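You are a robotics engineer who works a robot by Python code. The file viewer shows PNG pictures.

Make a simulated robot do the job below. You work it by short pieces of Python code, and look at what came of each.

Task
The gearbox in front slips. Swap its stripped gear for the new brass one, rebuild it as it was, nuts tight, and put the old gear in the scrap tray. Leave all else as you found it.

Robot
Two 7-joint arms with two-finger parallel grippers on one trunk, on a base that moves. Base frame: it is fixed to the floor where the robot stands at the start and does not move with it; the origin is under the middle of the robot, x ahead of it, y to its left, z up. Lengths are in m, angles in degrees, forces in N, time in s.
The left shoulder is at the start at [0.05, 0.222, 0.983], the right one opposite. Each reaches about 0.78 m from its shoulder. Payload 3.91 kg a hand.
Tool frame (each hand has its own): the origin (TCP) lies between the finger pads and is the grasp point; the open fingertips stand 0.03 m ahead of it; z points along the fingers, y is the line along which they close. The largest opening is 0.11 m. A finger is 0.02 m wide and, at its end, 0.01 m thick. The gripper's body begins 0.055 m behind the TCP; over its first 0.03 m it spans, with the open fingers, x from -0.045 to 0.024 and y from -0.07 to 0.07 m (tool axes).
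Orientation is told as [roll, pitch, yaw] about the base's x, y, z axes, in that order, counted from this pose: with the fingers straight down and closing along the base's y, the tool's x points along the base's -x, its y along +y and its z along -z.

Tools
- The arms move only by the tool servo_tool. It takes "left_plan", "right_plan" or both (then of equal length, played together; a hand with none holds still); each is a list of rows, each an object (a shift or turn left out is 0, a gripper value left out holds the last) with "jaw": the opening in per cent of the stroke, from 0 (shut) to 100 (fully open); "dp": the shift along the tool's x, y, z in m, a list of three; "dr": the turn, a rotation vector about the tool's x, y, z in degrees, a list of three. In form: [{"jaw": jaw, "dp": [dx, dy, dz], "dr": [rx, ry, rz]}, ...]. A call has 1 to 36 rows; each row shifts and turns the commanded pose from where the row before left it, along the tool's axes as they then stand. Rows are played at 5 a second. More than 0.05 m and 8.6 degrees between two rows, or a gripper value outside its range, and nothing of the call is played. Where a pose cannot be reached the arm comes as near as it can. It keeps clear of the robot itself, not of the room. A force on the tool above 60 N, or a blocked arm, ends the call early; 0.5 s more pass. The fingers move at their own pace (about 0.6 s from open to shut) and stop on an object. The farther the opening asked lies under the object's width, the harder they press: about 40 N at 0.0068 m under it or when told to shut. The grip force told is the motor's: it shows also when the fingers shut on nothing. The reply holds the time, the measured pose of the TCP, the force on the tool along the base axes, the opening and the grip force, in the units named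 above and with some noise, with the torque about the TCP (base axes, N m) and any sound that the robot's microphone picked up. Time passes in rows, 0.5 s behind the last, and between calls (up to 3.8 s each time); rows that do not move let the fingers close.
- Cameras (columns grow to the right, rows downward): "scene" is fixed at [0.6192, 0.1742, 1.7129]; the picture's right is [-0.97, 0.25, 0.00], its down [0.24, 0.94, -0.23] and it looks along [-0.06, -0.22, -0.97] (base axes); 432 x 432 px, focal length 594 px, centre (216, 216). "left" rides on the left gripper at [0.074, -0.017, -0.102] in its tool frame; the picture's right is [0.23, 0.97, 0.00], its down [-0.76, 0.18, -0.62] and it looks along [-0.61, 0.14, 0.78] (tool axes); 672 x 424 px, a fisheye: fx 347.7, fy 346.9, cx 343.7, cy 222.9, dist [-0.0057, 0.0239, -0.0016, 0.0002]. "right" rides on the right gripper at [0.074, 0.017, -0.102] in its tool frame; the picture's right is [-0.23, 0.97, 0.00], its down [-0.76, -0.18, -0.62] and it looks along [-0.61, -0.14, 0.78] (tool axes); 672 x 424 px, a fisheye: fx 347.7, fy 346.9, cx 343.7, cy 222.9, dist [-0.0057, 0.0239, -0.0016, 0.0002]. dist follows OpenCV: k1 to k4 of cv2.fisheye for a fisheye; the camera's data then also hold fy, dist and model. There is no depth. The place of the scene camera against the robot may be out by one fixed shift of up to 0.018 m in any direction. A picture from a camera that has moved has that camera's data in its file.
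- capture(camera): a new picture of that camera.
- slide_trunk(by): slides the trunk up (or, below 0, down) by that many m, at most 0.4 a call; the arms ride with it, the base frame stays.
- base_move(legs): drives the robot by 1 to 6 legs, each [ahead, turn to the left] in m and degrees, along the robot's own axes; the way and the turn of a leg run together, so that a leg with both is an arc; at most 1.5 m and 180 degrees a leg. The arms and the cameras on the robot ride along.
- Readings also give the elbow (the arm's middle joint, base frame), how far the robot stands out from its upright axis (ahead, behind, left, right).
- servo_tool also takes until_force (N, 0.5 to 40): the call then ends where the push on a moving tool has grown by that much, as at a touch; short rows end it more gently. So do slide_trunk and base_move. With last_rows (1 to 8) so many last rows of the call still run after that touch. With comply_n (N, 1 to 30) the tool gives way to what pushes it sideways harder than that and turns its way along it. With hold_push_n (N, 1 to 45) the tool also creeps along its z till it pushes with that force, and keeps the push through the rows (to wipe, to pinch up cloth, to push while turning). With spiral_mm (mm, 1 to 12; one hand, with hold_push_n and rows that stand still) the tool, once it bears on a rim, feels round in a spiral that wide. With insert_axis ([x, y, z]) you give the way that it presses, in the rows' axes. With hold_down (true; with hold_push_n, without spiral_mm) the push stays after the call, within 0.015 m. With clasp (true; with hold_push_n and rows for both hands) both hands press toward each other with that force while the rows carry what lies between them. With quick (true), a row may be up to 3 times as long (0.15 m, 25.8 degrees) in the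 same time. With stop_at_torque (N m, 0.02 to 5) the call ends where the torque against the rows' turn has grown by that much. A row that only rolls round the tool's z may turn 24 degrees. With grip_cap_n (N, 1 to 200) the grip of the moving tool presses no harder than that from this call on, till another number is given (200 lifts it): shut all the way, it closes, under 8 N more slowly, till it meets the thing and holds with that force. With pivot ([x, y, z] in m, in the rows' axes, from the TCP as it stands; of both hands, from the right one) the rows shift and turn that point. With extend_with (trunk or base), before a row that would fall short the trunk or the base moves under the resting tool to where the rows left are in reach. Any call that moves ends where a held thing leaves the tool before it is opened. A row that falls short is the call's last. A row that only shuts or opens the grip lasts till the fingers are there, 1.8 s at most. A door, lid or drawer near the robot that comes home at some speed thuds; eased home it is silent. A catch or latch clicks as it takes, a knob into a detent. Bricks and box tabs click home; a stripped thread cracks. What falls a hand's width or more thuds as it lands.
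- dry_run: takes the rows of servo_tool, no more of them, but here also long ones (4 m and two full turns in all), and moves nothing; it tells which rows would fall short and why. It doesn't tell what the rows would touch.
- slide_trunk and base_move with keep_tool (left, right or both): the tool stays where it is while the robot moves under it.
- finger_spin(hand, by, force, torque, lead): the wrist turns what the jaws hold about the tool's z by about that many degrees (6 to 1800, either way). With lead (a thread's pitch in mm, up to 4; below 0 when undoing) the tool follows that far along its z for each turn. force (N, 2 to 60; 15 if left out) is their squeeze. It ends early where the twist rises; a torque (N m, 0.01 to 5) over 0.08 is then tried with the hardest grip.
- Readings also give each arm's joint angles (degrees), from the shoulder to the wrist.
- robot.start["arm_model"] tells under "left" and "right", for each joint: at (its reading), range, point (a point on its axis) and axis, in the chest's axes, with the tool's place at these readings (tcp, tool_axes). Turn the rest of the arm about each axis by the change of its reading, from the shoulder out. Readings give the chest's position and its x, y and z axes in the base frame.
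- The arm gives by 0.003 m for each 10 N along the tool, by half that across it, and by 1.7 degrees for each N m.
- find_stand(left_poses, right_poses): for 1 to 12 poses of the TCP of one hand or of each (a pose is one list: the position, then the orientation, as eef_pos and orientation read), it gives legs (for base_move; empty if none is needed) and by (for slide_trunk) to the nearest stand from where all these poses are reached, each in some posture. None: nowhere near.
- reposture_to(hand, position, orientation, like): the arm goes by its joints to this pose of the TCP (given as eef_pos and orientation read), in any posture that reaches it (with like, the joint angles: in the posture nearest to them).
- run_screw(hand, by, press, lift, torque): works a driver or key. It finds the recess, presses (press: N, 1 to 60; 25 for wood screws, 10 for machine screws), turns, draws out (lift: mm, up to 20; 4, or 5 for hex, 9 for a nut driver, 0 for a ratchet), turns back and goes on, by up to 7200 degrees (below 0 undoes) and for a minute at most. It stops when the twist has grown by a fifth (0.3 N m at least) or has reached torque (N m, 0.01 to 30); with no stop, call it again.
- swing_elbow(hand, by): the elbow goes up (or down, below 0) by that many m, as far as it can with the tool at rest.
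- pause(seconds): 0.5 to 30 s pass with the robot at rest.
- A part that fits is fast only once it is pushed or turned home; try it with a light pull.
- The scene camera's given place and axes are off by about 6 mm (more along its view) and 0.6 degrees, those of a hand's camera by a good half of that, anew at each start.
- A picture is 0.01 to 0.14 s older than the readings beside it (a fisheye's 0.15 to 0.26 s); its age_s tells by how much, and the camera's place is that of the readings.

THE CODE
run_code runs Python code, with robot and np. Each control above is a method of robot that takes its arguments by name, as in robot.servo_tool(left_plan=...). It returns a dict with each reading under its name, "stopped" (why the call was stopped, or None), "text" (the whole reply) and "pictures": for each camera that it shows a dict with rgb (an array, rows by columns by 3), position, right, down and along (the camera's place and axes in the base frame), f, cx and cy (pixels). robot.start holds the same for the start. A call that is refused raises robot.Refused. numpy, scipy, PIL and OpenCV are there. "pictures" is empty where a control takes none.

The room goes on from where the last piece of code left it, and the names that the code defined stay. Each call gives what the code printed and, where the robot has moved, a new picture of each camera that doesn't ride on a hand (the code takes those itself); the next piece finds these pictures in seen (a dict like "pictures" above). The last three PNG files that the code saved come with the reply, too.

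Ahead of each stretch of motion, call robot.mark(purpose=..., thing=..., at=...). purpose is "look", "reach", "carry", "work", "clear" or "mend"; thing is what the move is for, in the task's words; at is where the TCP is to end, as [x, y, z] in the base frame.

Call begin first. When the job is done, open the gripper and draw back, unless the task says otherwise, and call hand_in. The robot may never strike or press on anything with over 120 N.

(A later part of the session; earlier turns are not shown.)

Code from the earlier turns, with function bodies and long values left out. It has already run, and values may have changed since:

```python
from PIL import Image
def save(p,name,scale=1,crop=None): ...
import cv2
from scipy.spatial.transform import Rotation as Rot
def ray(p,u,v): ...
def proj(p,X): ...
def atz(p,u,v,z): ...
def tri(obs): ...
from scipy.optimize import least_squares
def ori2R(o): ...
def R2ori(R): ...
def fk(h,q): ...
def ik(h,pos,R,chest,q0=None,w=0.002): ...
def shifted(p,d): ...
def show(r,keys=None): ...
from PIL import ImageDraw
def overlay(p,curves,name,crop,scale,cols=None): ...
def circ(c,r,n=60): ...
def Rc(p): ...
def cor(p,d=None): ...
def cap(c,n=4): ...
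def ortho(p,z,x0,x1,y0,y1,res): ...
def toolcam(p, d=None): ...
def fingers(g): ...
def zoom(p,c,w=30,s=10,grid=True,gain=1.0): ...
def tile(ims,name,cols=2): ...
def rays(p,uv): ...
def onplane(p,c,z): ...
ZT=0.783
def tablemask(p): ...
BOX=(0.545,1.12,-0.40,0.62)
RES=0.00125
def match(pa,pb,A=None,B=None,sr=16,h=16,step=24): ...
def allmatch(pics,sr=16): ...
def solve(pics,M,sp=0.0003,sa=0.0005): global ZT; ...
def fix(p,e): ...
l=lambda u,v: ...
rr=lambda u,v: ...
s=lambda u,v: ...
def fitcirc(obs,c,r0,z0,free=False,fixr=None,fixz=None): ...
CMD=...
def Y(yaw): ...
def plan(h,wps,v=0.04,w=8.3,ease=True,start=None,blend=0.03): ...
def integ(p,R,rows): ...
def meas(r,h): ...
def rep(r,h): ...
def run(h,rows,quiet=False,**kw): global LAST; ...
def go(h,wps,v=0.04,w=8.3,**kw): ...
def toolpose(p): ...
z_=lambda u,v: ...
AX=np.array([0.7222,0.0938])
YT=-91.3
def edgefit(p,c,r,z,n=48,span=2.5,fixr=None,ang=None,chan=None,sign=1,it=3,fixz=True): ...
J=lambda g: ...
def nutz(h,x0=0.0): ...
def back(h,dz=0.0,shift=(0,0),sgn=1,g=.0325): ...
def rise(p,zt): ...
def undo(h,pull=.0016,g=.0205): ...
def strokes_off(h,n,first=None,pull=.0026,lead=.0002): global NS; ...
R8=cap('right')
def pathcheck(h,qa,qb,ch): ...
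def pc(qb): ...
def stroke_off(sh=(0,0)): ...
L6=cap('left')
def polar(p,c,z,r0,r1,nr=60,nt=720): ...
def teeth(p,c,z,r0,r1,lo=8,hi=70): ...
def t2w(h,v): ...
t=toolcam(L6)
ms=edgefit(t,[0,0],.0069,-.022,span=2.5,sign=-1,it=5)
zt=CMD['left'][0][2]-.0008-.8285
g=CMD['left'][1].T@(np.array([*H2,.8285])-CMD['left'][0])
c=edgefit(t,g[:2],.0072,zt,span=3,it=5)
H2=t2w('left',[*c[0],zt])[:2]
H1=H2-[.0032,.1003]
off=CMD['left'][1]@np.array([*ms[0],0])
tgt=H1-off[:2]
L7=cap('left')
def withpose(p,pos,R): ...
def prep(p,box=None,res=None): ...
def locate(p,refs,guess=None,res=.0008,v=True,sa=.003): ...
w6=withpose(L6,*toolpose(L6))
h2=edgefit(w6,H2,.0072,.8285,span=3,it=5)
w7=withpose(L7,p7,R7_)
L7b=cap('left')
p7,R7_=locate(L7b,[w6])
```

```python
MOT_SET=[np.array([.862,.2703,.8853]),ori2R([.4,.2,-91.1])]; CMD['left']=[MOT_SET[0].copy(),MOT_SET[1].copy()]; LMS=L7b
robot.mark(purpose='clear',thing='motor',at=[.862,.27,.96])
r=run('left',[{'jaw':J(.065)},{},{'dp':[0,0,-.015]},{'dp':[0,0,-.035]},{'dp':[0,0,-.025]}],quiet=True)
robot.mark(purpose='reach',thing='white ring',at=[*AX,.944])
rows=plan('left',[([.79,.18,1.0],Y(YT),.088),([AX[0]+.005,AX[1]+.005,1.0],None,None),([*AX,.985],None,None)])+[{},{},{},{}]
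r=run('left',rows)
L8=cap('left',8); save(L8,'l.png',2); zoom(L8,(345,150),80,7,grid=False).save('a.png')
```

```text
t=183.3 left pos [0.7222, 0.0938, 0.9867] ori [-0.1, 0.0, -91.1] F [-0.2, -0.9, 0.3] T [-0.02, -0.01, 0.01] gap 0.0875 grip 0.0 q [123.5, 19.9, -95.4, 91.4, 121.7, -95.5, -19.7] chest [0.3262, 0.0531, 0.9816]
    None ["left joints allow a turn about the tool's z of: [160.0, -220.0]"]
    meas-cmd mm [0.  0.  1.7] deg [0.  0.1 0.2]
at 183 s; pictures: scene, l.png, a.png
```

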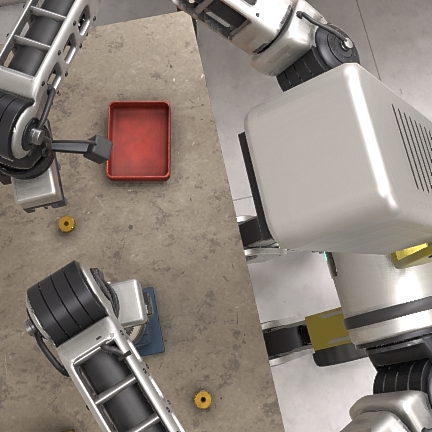

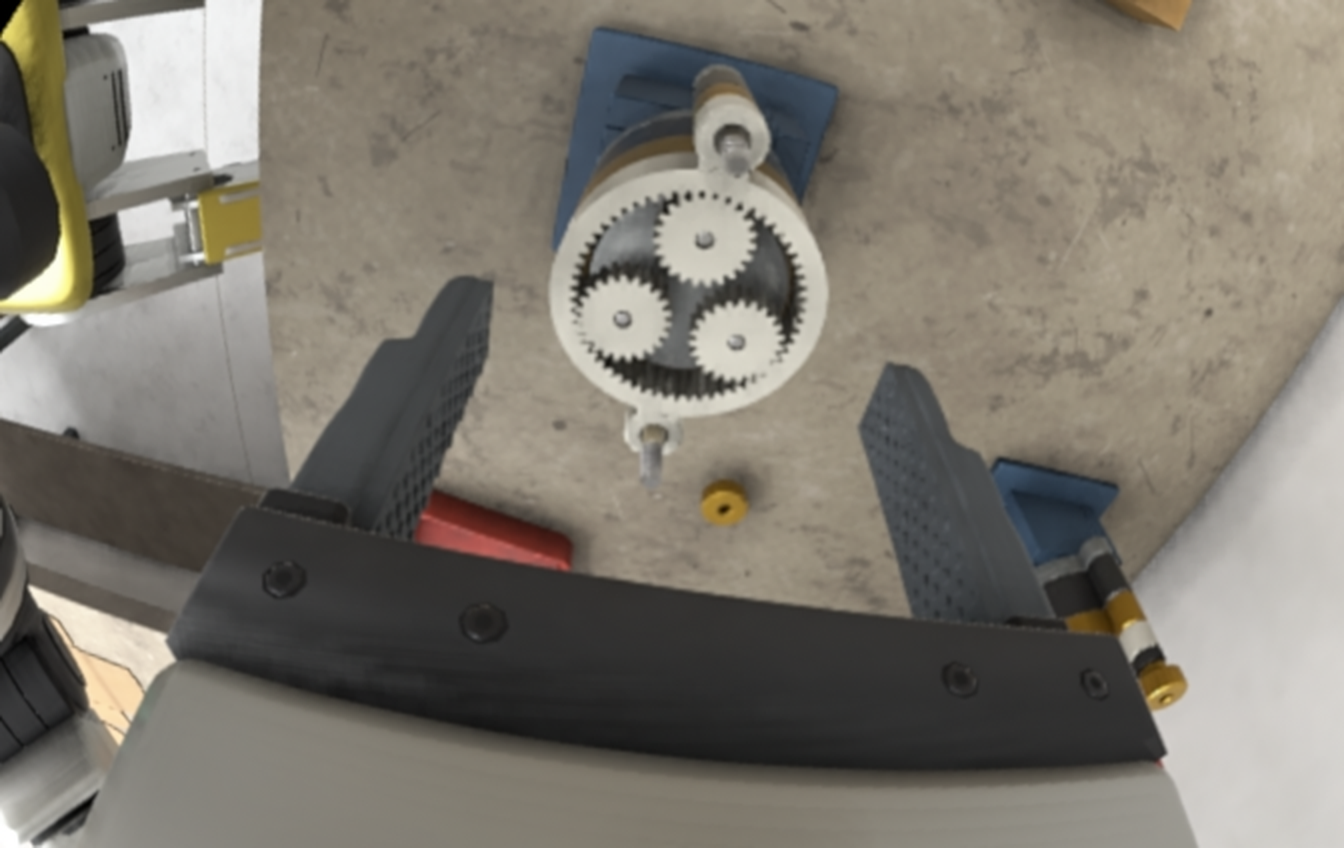

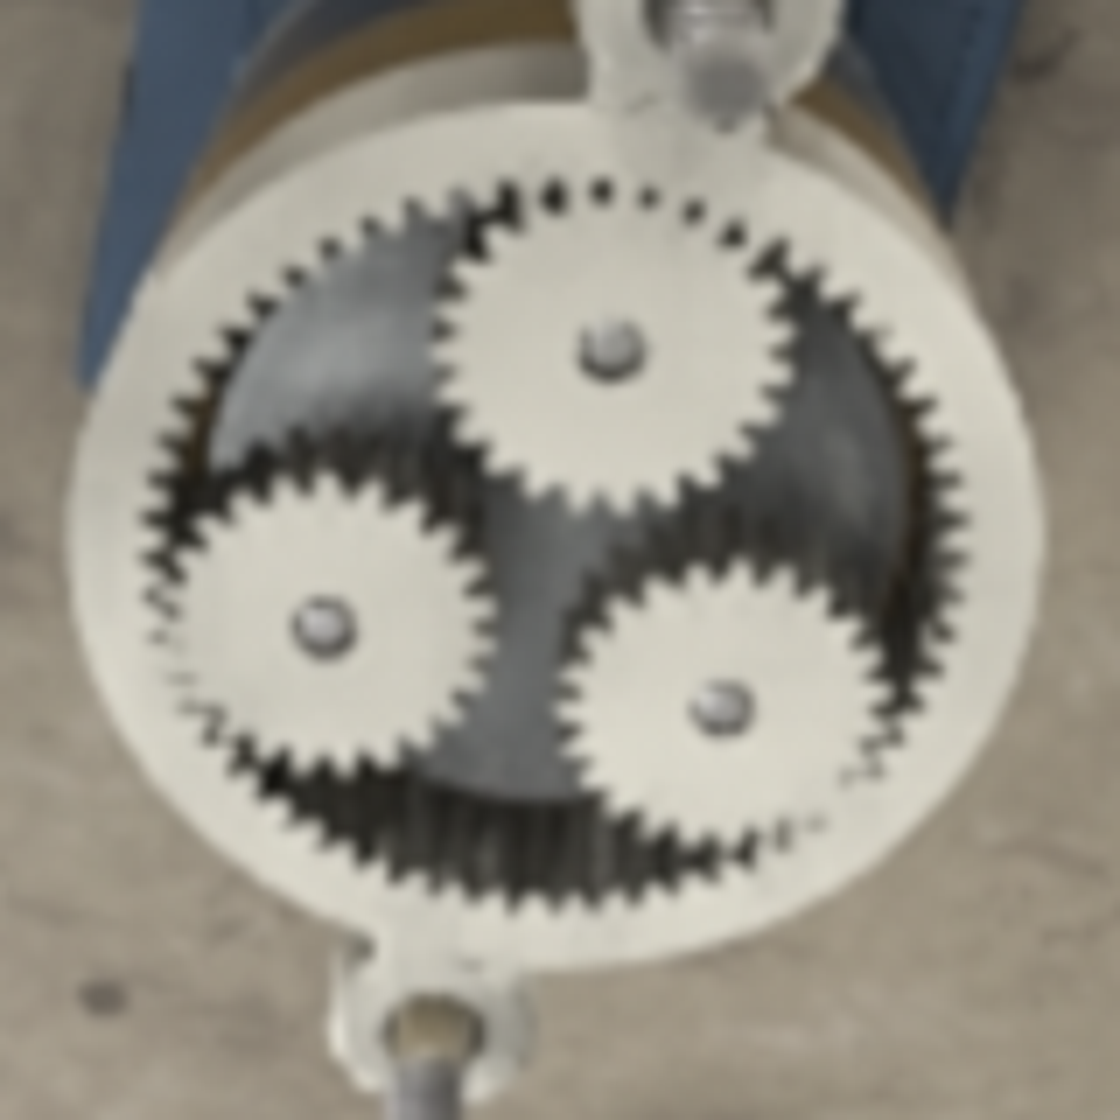

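```python
t=toolcam(L8)
for z in (.054,.056,.058):
    print(z,edgefit(t,[0,0],.034,z,span=2.5,sign=-1,it=5,n=72,ang=(20,340)))
zz=.056
pins=[]
for u,v in [(611,350),(323,628),(721,708)]:
    o,d=ray(t,265+u/7-.5,70+v/7-.5); pins.append((o+d*(zz-o[2])/d[2])[:2])
c0=np.mean(pins,0); print(c0,[(np.linalg.norm(p-c0).round(4),np.degrees(np.arctan2(*(p-c0)[::-1])).round(1)) for p in pins])
for p in pins: print(teeth(t,p,zz,.008,.015,14,32)[:3])
print(teeth(t,c0,zz,.024,.036,40,70)[:3])
print('lugs',edgefit(t,[.043,0],.0045,zz,span=2,it=5,ang=(-110,110)),edgefit(t,[-.043,0],.0045,zz,span=2,it=5,ang=(-110,110)))
def orthotool(t,z,half=.06,res=.0001,gain=1):
    xs=np.arange(half,-half,-res); X,Yy=np.meshgrid(xs,-xs,indexing='ij')
    uv=proj(t,np.stack([X,Yy,np.full_like(X,z)],-1)).astype('float32')
    im=cv2.remap(np.asarray(t['rgb']).astype('uint8'),uv[...,0],uv[...,1],cv2.INTER_CUBIC)
    im=Image.fromarray(np.clip(255*(im/255.)**(1/gain),0,255).astype('uint8')); d=ImageDraw.Draw(im)
    for a in np.arange(-half+.01,half,.01):
        for b in np.arange(-half+.01,half,.01):
            i,j=(half-a)/res,(b+half)/res; rad=3 if abs(a)+abs(b)<1e-6 else 1.2; d.ellipse([j-rad,i-rad,j+rad,i+rad],fill='#00ff00')
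    return im
orthotool(t,zz).save('a.png')
```

```text
0.054 (array([ 0.0007, -0.    ]), np.float64(0.0348), 0.12)
0.056 (array([-0.0002,  0.0002]), np.float64(0.0353), 0.12)
0.058 (array([-0.0013,  0.0004]), np.float64(0.0357), 0.12)
[ 0.00030004 -0.00017728] [(np.float64(0.0173), np.float64(0.6)), (np.float64(0.0174), np.float64(-119.7)), (np.float64(0.0173), np.float64(120.1))]
(np.int64(23), np.float64(0.0117), array([ 1.9,  5.3, 24.7,  3.6,  0.9]))
(np.int64(23), np.float64(0.0117), array([ 3.9,  3.8, 19.2,  7.3,  4.4]))
(np.int64(23), np.float64(0.0117), array([ 0.1, 10.1, 16.6,  5.7,  2.4]))
(np.int64(58), np.float64(0.0289), array([ 5.9, 10.8, 11.5,  7.2,  0.9]))
lugs (array([0.0429, 0.0004]), np.float64(0.0043), 0.08) (array([-0.0433,  0.0001]), np.float64(0.0043), 0.09)
at 183 s; pictures: a.png
```

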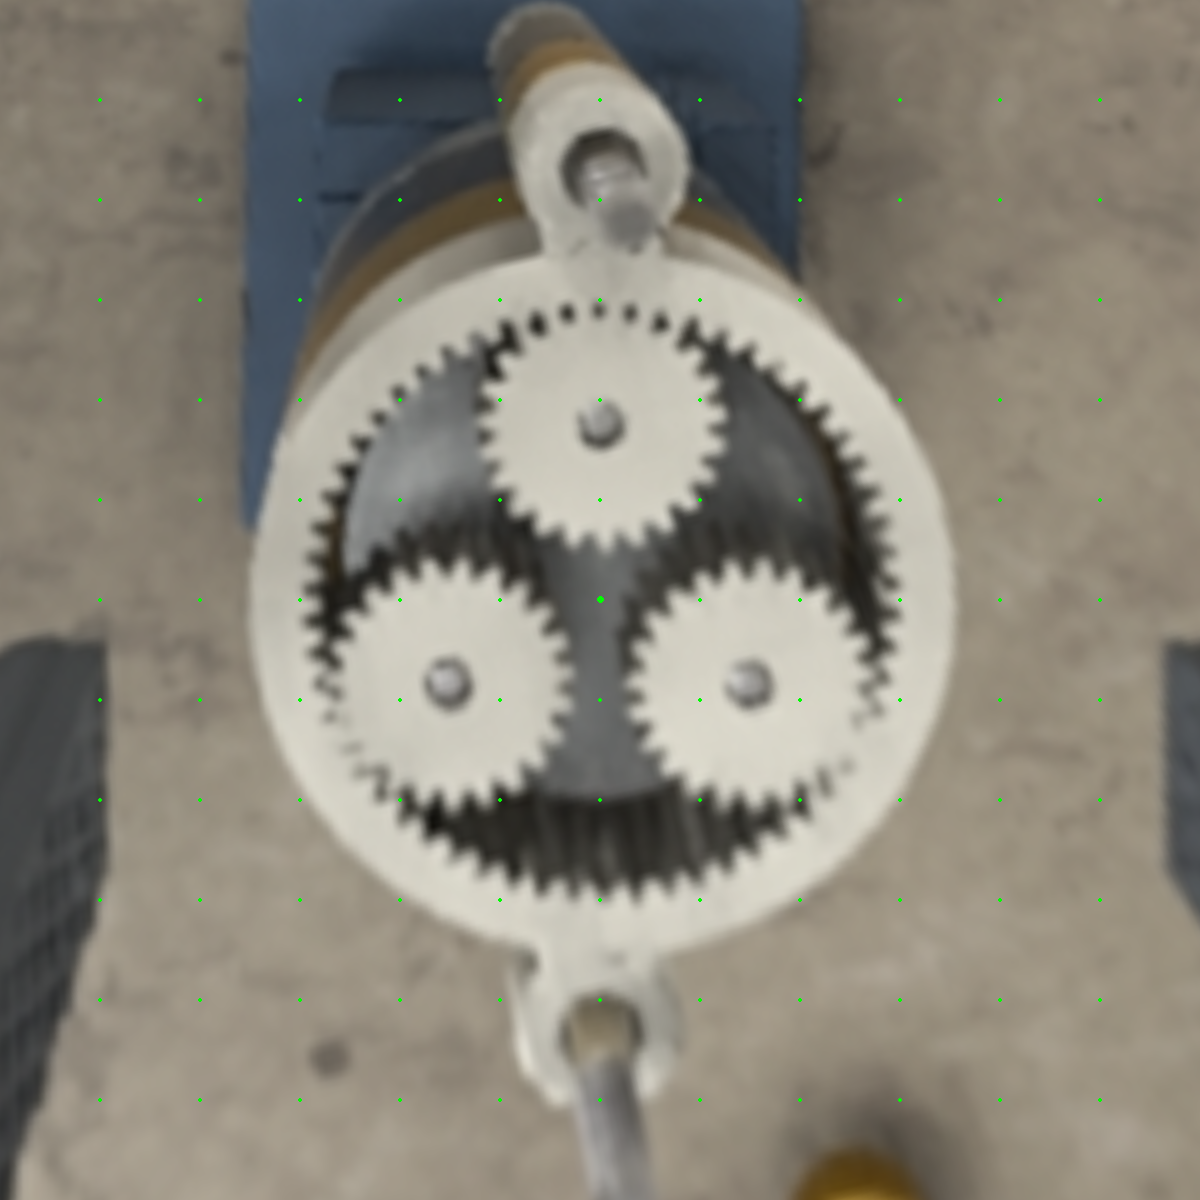

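```python
r=run('left',[{'dp':[0,.0002,.012]},{'dp':[0,0,.02]},{'dp':[0,0,.0085]},{},{'jaw':J(.0655)},{},{},{}])
RING1_GRIP=[CMD['left'][0].copy(),CMD['left'][1].copy()]; print(RING1_GRIP[0])
LW0=cap('left',8); save(LW0,'l0.png',2)
robot.mark(purpose='carry',thing='white ring',at=[.735,.40,.832])
r=run('left',[{'dp':[0,0,-.002]}]*3+[{'dp':[0,0,-.005]}]*3+[{},{},{}],until_force=8)
LW1=cap('left',8); save(LW1,'l.png',2); RW1=cap('right'); save(RW1,'r.png',5,(500,0,672,130))
```

```text
t=185.4 left pos [0.7219, 0.0928, 0.9448] ori [-0.3, 0.0, -91.3] F [1.1, -0.1, -0.3] T [-0.02, 0.04, 0.13] gap 0.0685 grip 16.2 q [120.6, 20.8, -98.2, 96.3, 118.8, -90.2, -18.1] chest [0.3263, 0.0531, 0.9813]
    None ["left joints allow a turn about the tool's z of: [160.0, -220.0]"]
    meas-cmd mm [-0.5 -1.   0.3] deg [0.  0.3 0. ]
[0.72239995 0.09379546 0.9445    ]
t=187.4 left pos [0.7225, 0.0937, 0.9629] ori [-0.1, -0.2, -91.3] F [-1.4, -2.9, -3.6] T [-0.07, 0.07, 0.08] gap 0.0685 grip 16.0 q [121.8, 20.6, -96.6, 94.2, 120.2, -92.8, -19.0] chest [0.3263, 0.0529, 0.9813]
    None ["left joints allow a turn about the tool's z of: [160.0, -220.0]"]
    meas-cmd mm [ 0.1 -0.1 -2.6] deg [-0.2  0.1 -0. ]
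at 187 s; pictures: scene, l0.png, l.png, r.png
```

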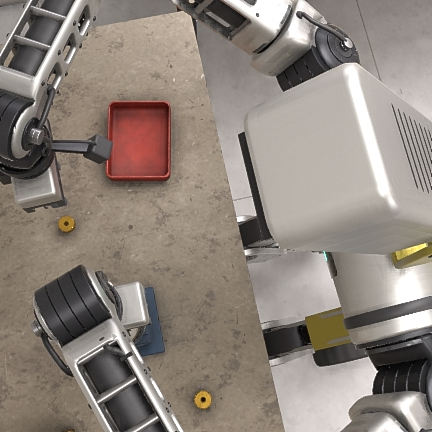

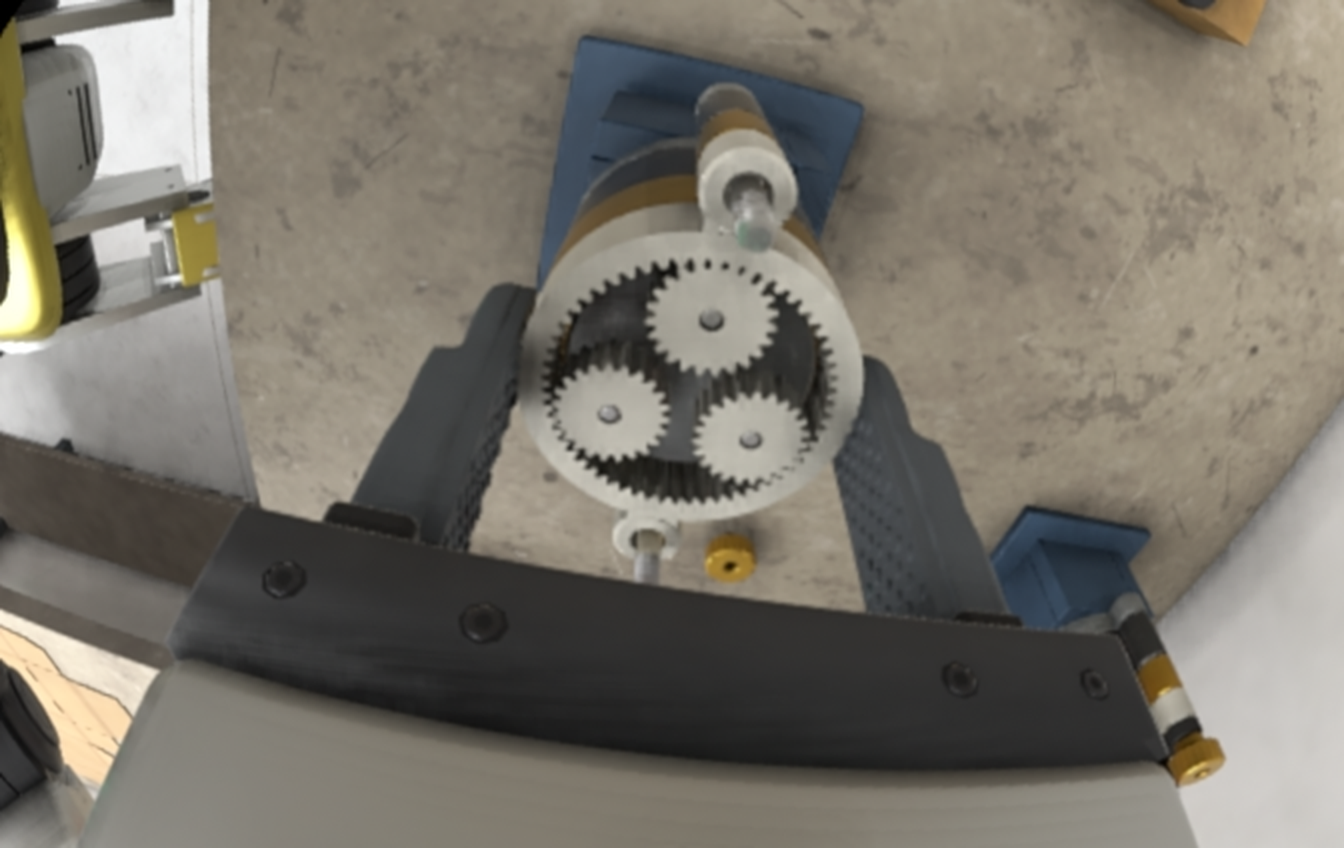

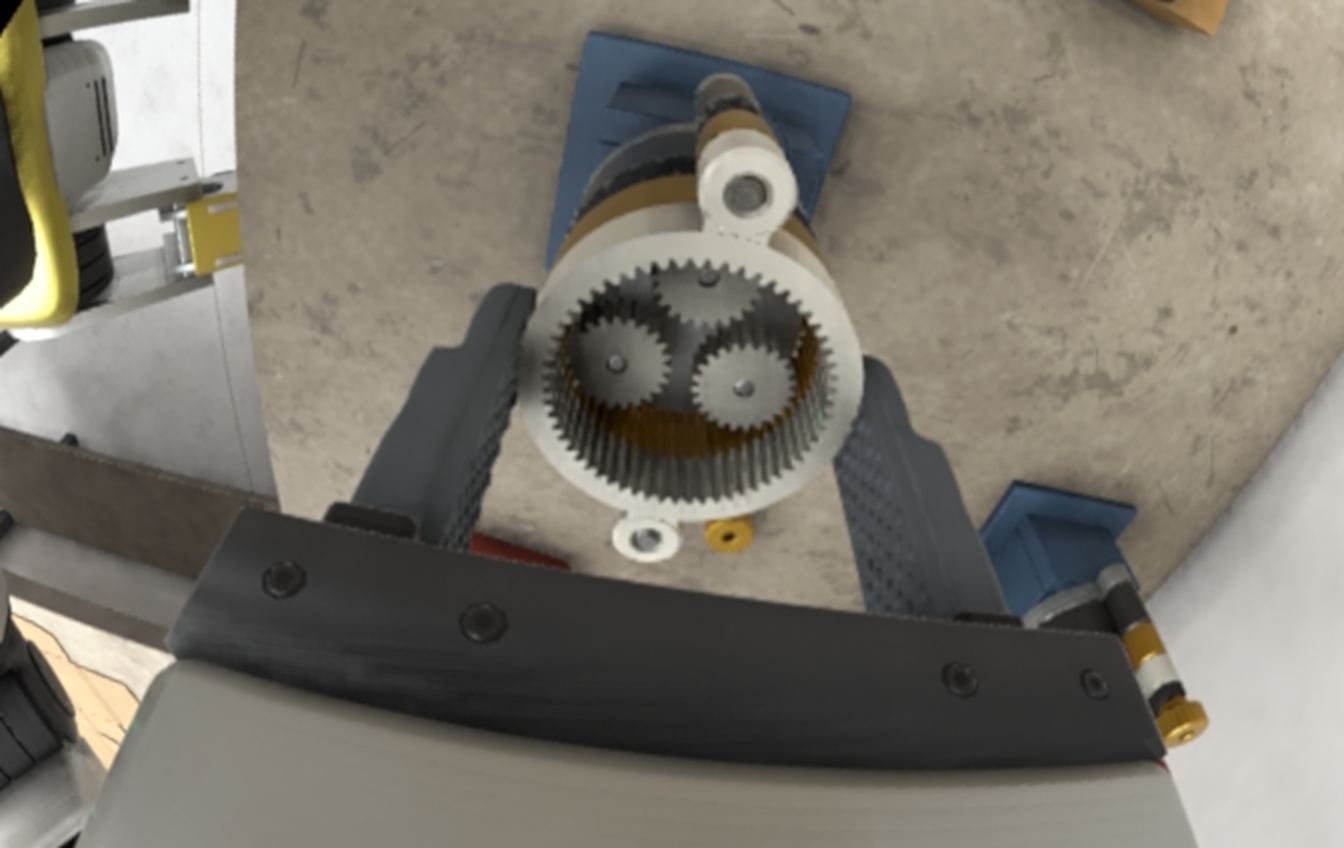

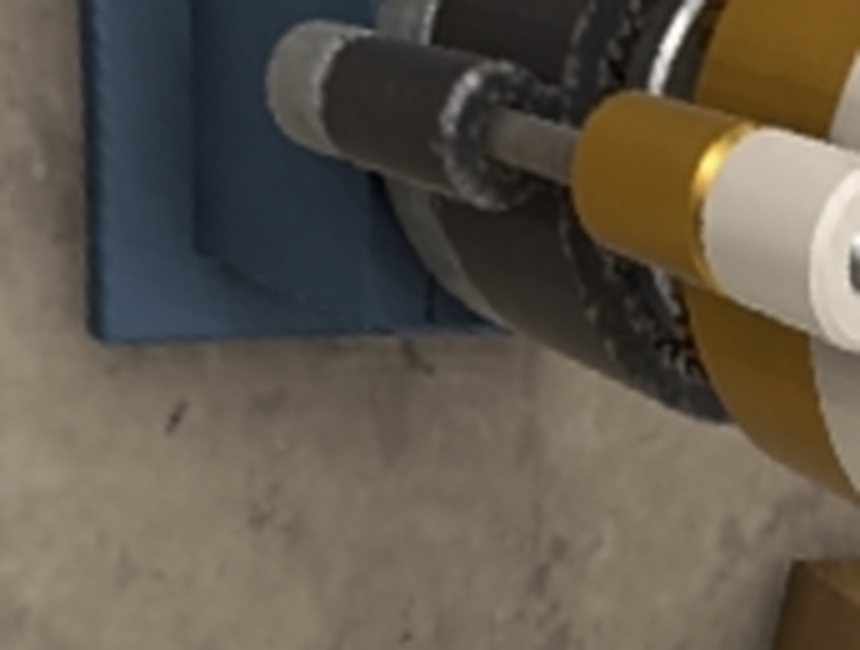

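```python
t=toolcam(LW1)
top=edgefit(t,[0,0],.035,.015,span=2.5,sign=-1,it=5,n=72,ang=(110,250)); print(top)
print('lugs',edgefit(t,[.043,0],.0045,.015,span=2,it=5),edgefit(t,[-.043,0],.0045,.015,span=2,it=5))
def wallprofile(t,c,r,ang,z0,z1):
    zs=np.linspace(z0,z1,int((z1-z0)/.0001)); th=np.radians(np.linspace(*ang,300)); Z,T=np.meshgrid(zs,th,indexing='ij')
    uv=proj(t,np.stack([c[0]+r*np.cos(T),c[1]+r*np.sin(T),Z],-1)).astype('float32')
    im=Image.fromarray(cv2.remap(np.asarray(t['rgb']).astype('uint8'),uv[...,0],uv[...,1],cv2.INTER_CUBIC)).resize((600,len(zs))); d=ImageDraw.Draw(im)
    for z in np.arange(np.ceil(z0*200)/200,z1,.005): y=(z-z0)/.0001; d.line([0,y,30,y],fill='#00ff00'); d.text((32,y-5),'%.3f'%z,fill='#00ff00')
    return im
a=wallprofile(t,top[0],.035,(-60,60),.005,.095)
b=wallprofile(cor(RW1),AX,.035,(-110,-20),.85,.94+.0).transpose(Image.FLIP_TOP_BOTTOM)
c=wallprofile(cor(R8),AX,.035,(-110,-20),.85,.94+.0)
b=wallprofile(cor(RW1),AX,.035,(-110,-20),.85,.94+.0)
tile([a,b,c],'a.png',3); zoom(LW1,(345,180),100,6,grid=False,gain=1.3).save('b.png')
```

```text
(array([-0.0005,  0.0005]), np.float64(0.0354), 0.12)
lugs (array([0.0431, 0.0001]), np.float64(0.0038), 0.11) (array([-0.0439,  0.0001]), np.float64(0.0042), 0.19)
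at 187 s; pictures: a.png, b.png
```

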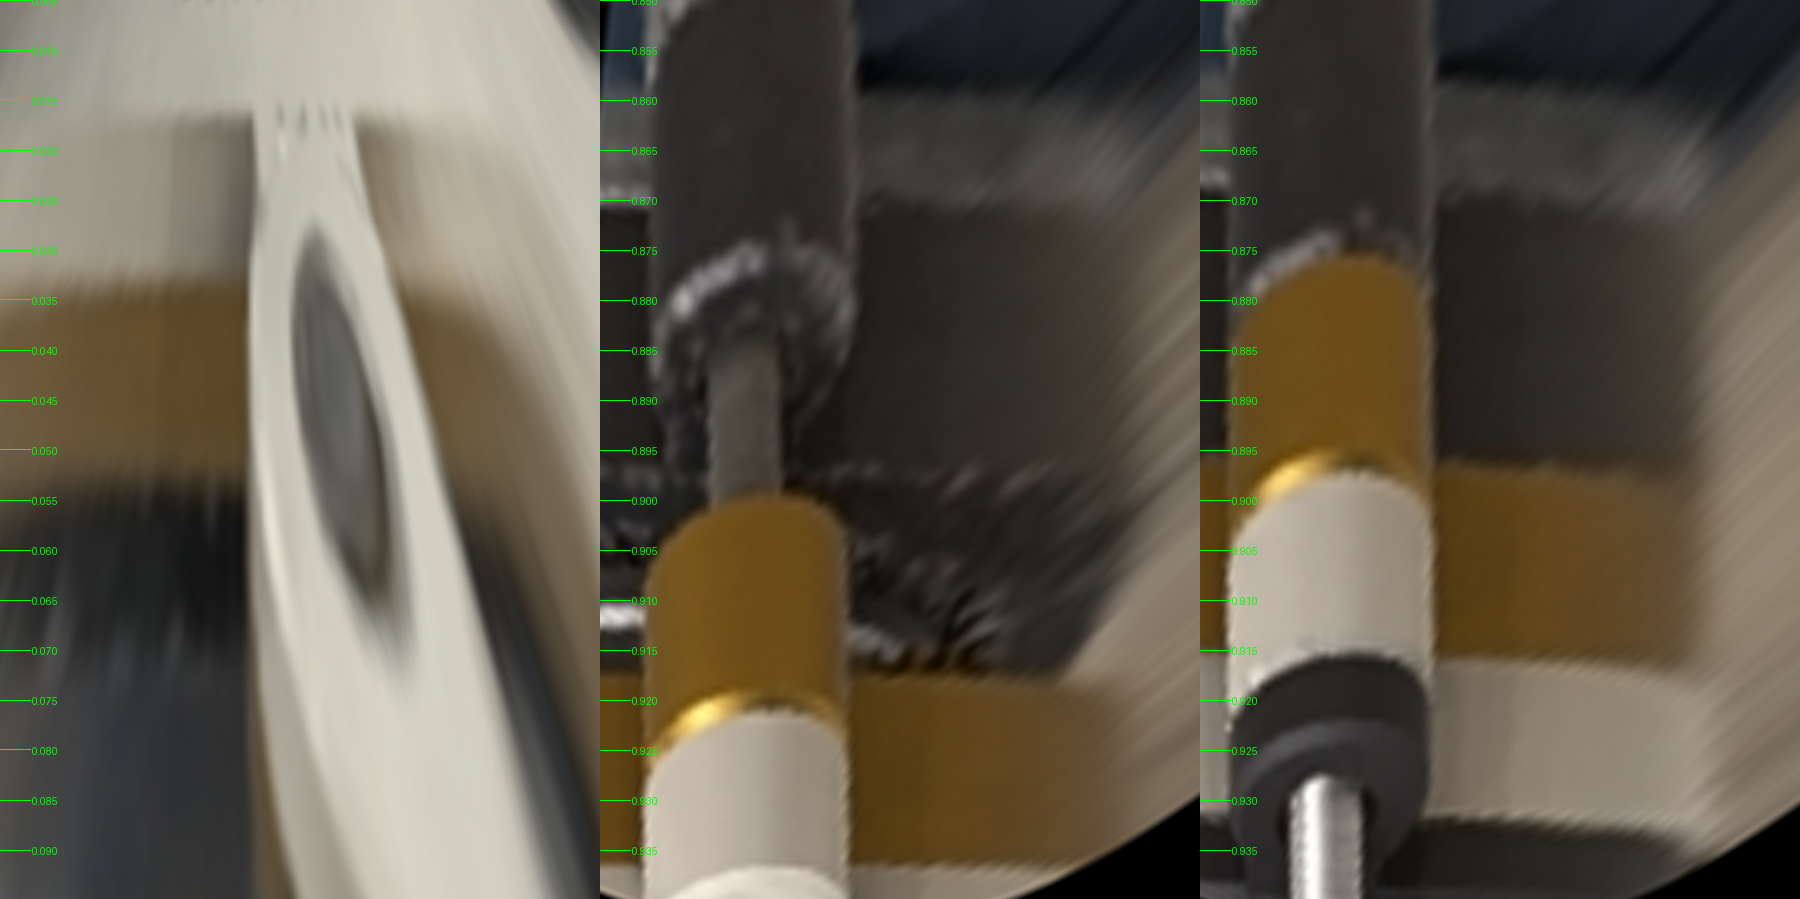

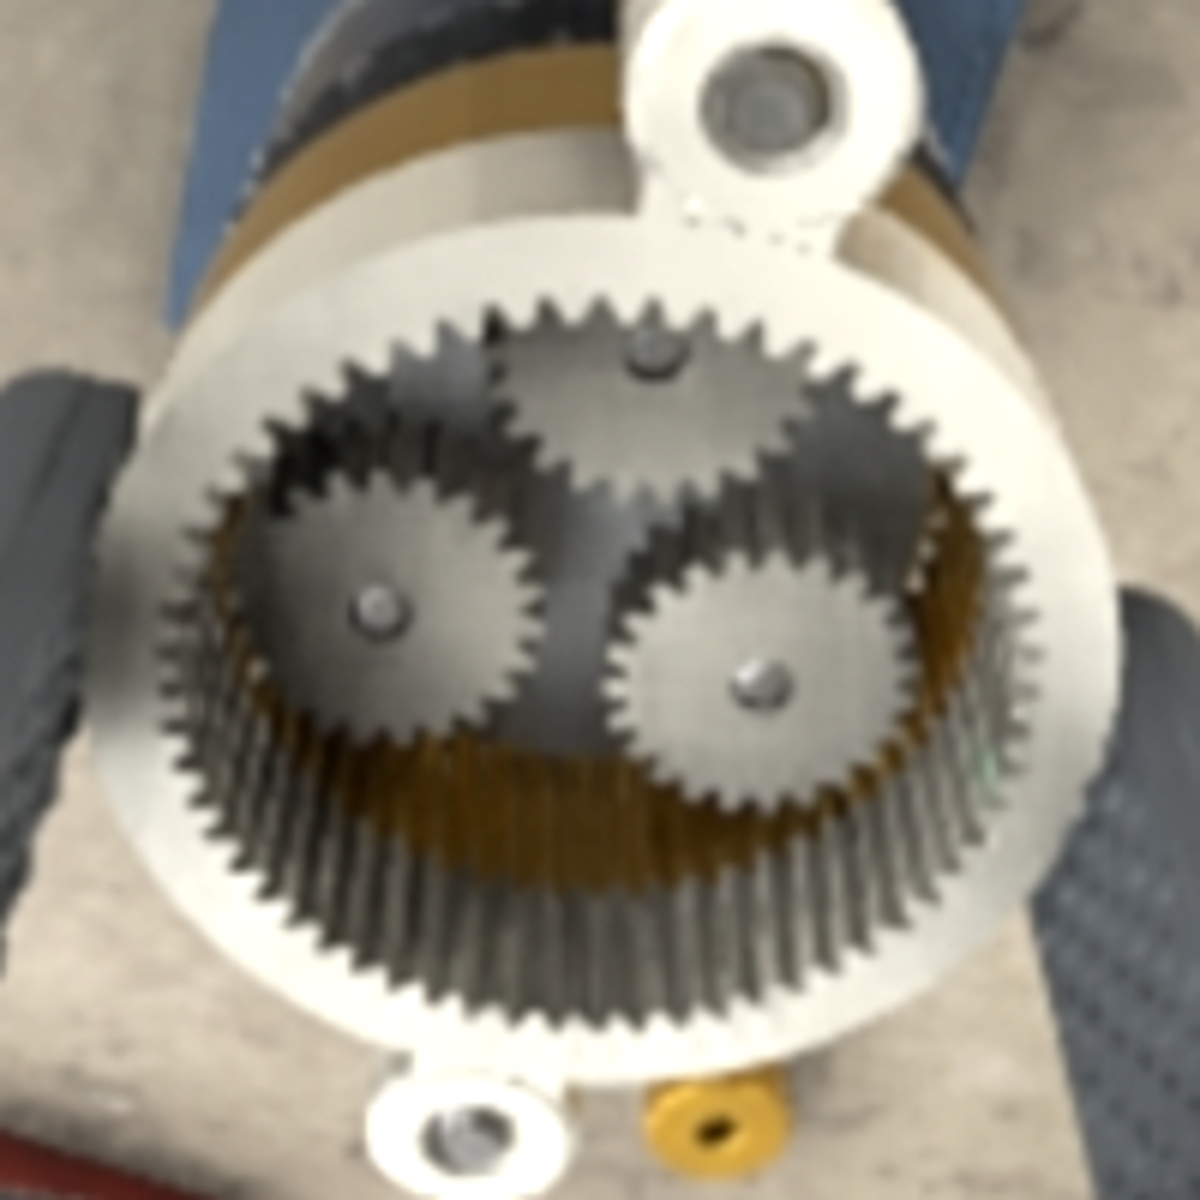

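```python
robot.mark(purpose='mend',thing='white and bronze rings',at=[*AX,.9445])
sh=CMD['left'][1].T@np.array([-.0001,-.0003,0])
r=run('left',[{'dp':[sh[0],sh[1],.003]}]+[{'dp':[0,0,.003]}]*6,until_force=9)
LW2=cap('left',4); save(LW2,'l.png',2); RW2=cap('right'); save(RW2,'r.png',5,(500,0,672,130))
```

```text
t=189.2 left pos [0.7225, 0.0934, 0.9448] ori [0.0, -0.1, -91.4] F [0.1, -0.1, -2.6] T [0.02, 0.02, 0.02] gap 0.0685 grip 16.5 q [119.9, 20.8, -97.4, 96.2, 118.2, -90.8, -18.1] chest [0.3263, 0.0531, 0.9813]
    None ["left joints allow a turn about the tool's z of: [160.0, -220.0]"]
    meas-cmd mm [ 0.2 -0.1  0.3] deg [-0.1  0.  -0.1]
at 189 s; pictures: scene, l.png, r.png
```

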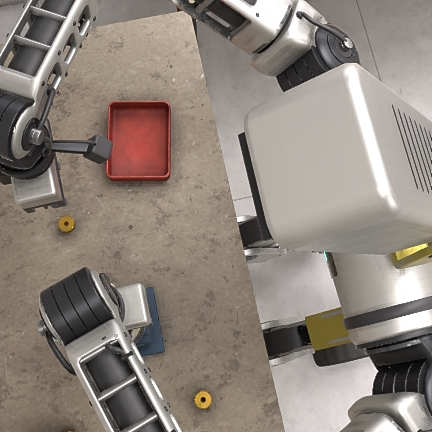

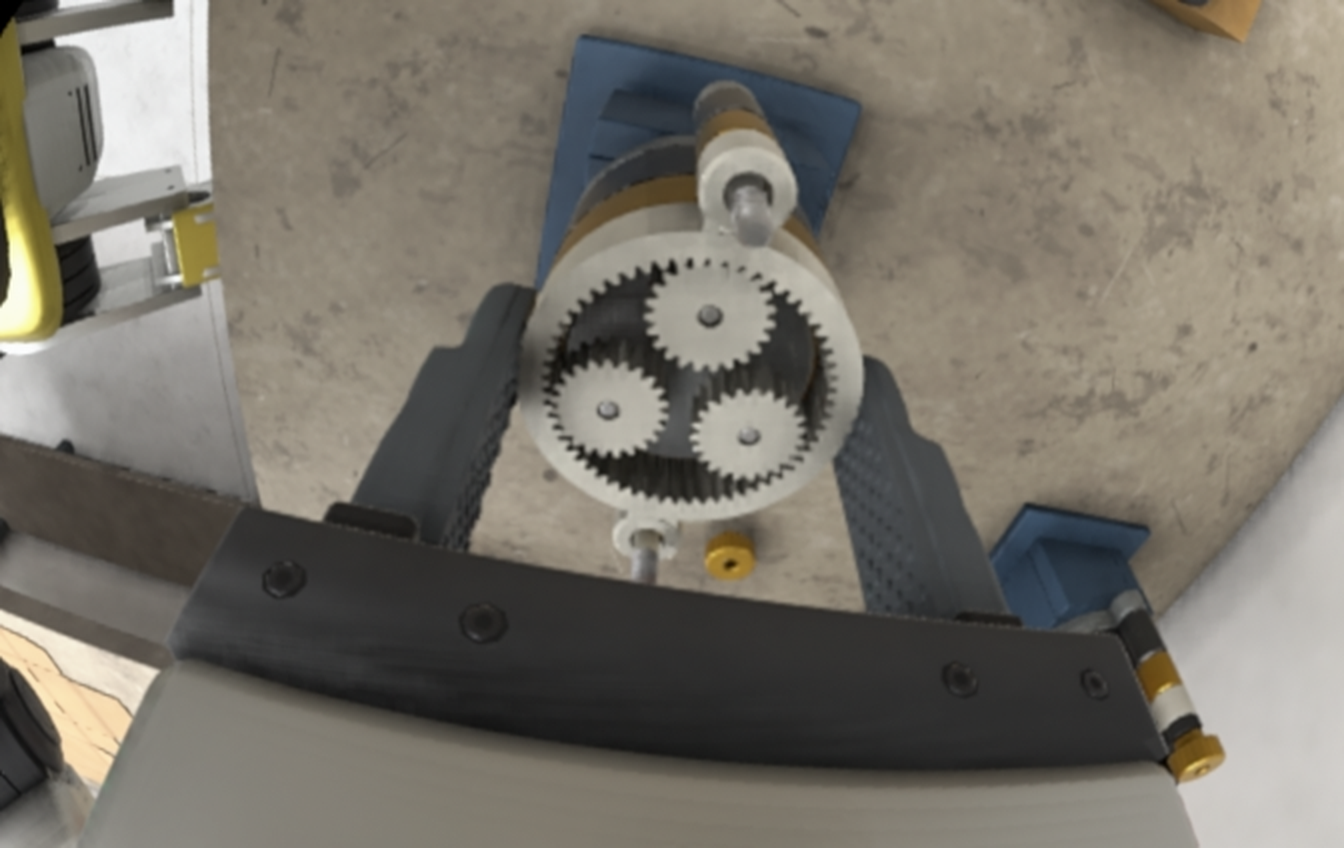

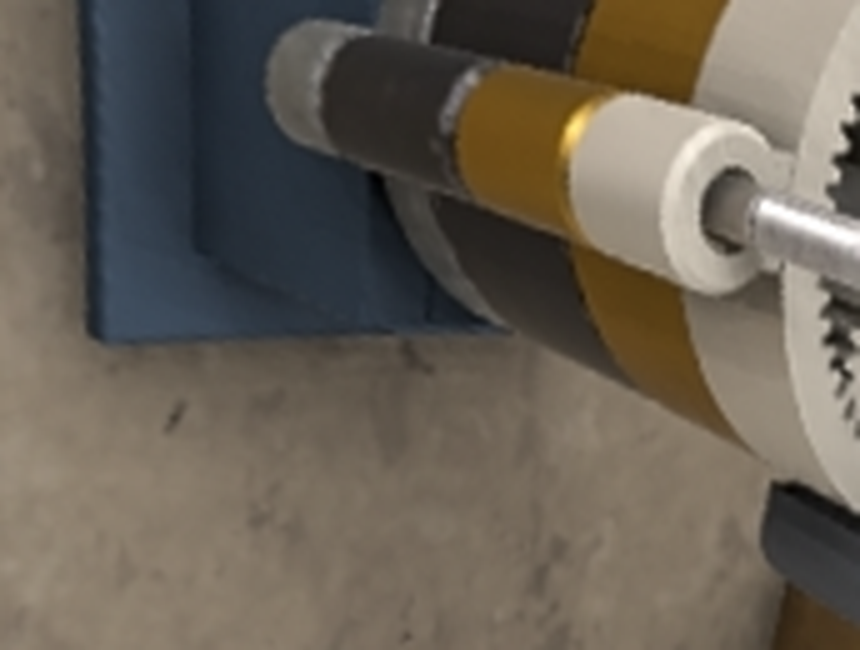

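```python
r=run('left',[{'dp':[0,0,.001]},{},{'jaw':J(.08)},{'dp':[0,0,.0105]},{},{'jaw':J(.0635)},{},{},{}])
RING_GRIP=[CMD['left'][0].copy(),CMD['left'][1].copy()]; print(RING_GRIP[0])
LW3=cap('left',8)
robot.mark(purpose='carry',thing='white and bronze rings',at=[.735,.33,.839])
r=run('left',[{'dp':[0,0,-.003]}]+[{'dp':[0,0,-.005]}]*13+[{},{},{}],until_force=10)
LW4=cap('left',8); save(LW4,'l.png',2); RW4=cap('right'); save(RW4,'r.png',5,(500,0,672,130))
```

```text
t=191.6 left pos [0.7204, 0.0927, 0.9326] ori [0.0, 0.0, -91.4] F [0.1, 0.8, -0.2] T [-0.09, -0.08, -0.03] gap 0.0685 grip 23.9 q [119.9, 20.9, -99.1, 97.1, 118.0, -88.9, -18.0] chest [0.3268, 0.0523, 0.9795]
    None ["left joints allow a turn about the tool's z of: [160.0, -220.0]"]
    meas-cmd mm [-1.9 -0.8 -0.4] deg [ 0.  -0.  -0.1]
[0.72229995 0.09349546 0.933     ]
t=195.2 left pos [0.7221, 0.0916, 1.0025] ori [0.0, 0.0, -91.4] F [-0.2, 0.4, -3.1] T [0.0, -0.02, 0.0] gap 0.0685 grip 23.7 q [125.0, 19.2, -95.0, 89.3, 123.2, -97.1, -20.9] chest [0.327, 0.0538, 0.9826]
    None ["left joints allow a turn about the tool's z of: [160.0, -220.0]"]
    meas-cmd mm [-0.2 -1.9  1.5] deg [ 0.  -0.  -0.1]
at 195 s; pictures: scene, l.png, r.png
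```

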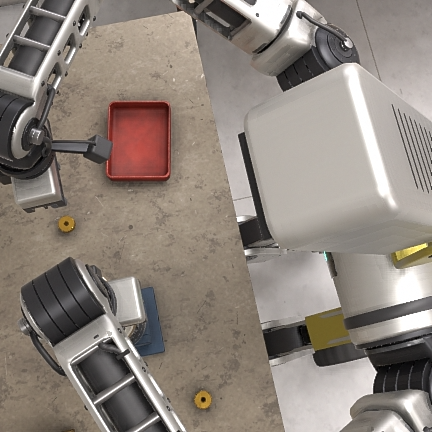

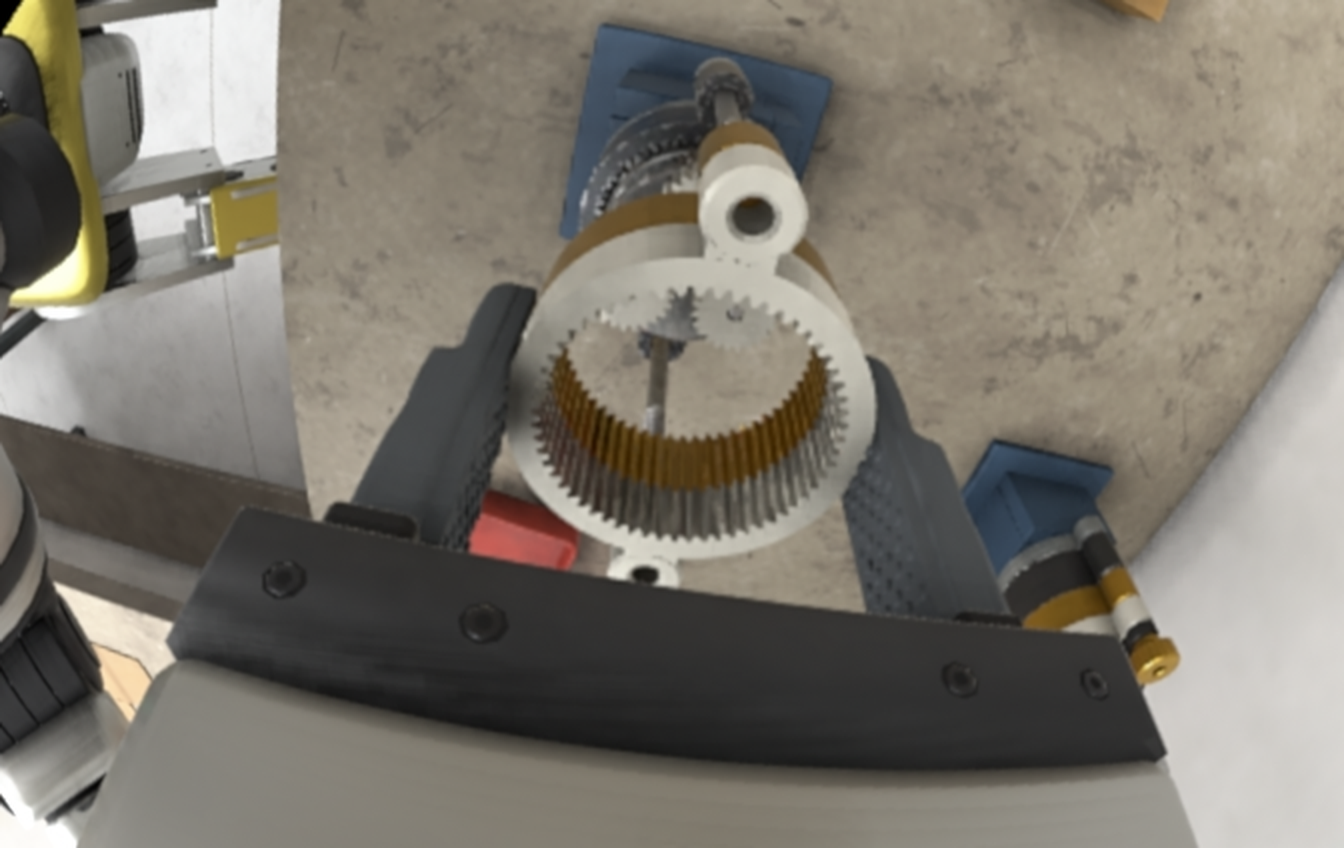

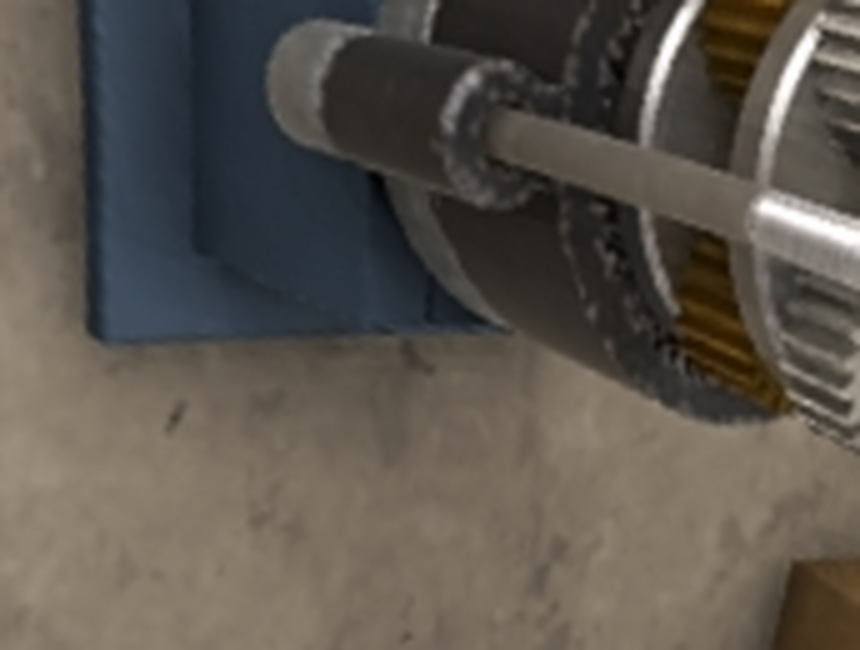

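```python
PRING=np.array([.725,.30])
r=go('left',[([AX[0],AX[1]+.004,1.012],None,None),([.724,.20,1.005],None,None),([.725,.285,.93],None,None),([*PRING,.88],None,None),([*PRING,.847],None,None)],v=.035)
r=run('left',[{'dp':[0,0,.002]}]*8,until_force=4)
LW5=cap('left',4); save(LW5,'l.png',2); S3=cap('scene',12); save(S3,'s.png',12,(70,275,160,365))
```

```text
t=197.8 left pos [0.7269, 0.3002, 0.8465] ori [0.0, -0.1, -91.4] F [0.2, -0.1, -3.4] T [-0.01, 0.01, 0.0] gap 0.0685 grip 23.9 q [112.2, 57.9, -106.0, 113.2, 102.1, -88.4, -38.4] chest [0.327, 0.0529, 0.9794]
    None ["left joints allow a turn about the tool's z of: [130.0, -210.0]"]
    meas-cmd mm [ 1.9  0.2 -0.5] deg [-0.1  0.  -0.1]
t=199.9 left pos [0.7257, 0.2997, 0.8356] ori [0.0, 0.0, -91.4] F [-0.8, -1.4, -2.0] T [-0.02, 0.03, -0.02] gap 0.0685 grip 24.2 q [110.8, 58.2, -106.4, 113.6, 100.7, -87.2, -38.1] chest [0.3269, 0.0528, 0.9793]
    stopped in row 8 (left hand): the force on the tool changed by as much as was asked; the commanded pose now lies on the row's line, as far along as the tool got ["left joints allow a turn about the tool's z of: [130.0, -210.0]", "stopped in row 8 (left hand): the force on the tool changed by as much as was asked; the commanded pose now lies on the row's line, as far along as the tool got"]
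    meas-cmd mm [ 0.7 -0.3  4.6] deg [ 0.  -0.  -0.1]
at 200 s; pictures: scene, l.png, s.png
```

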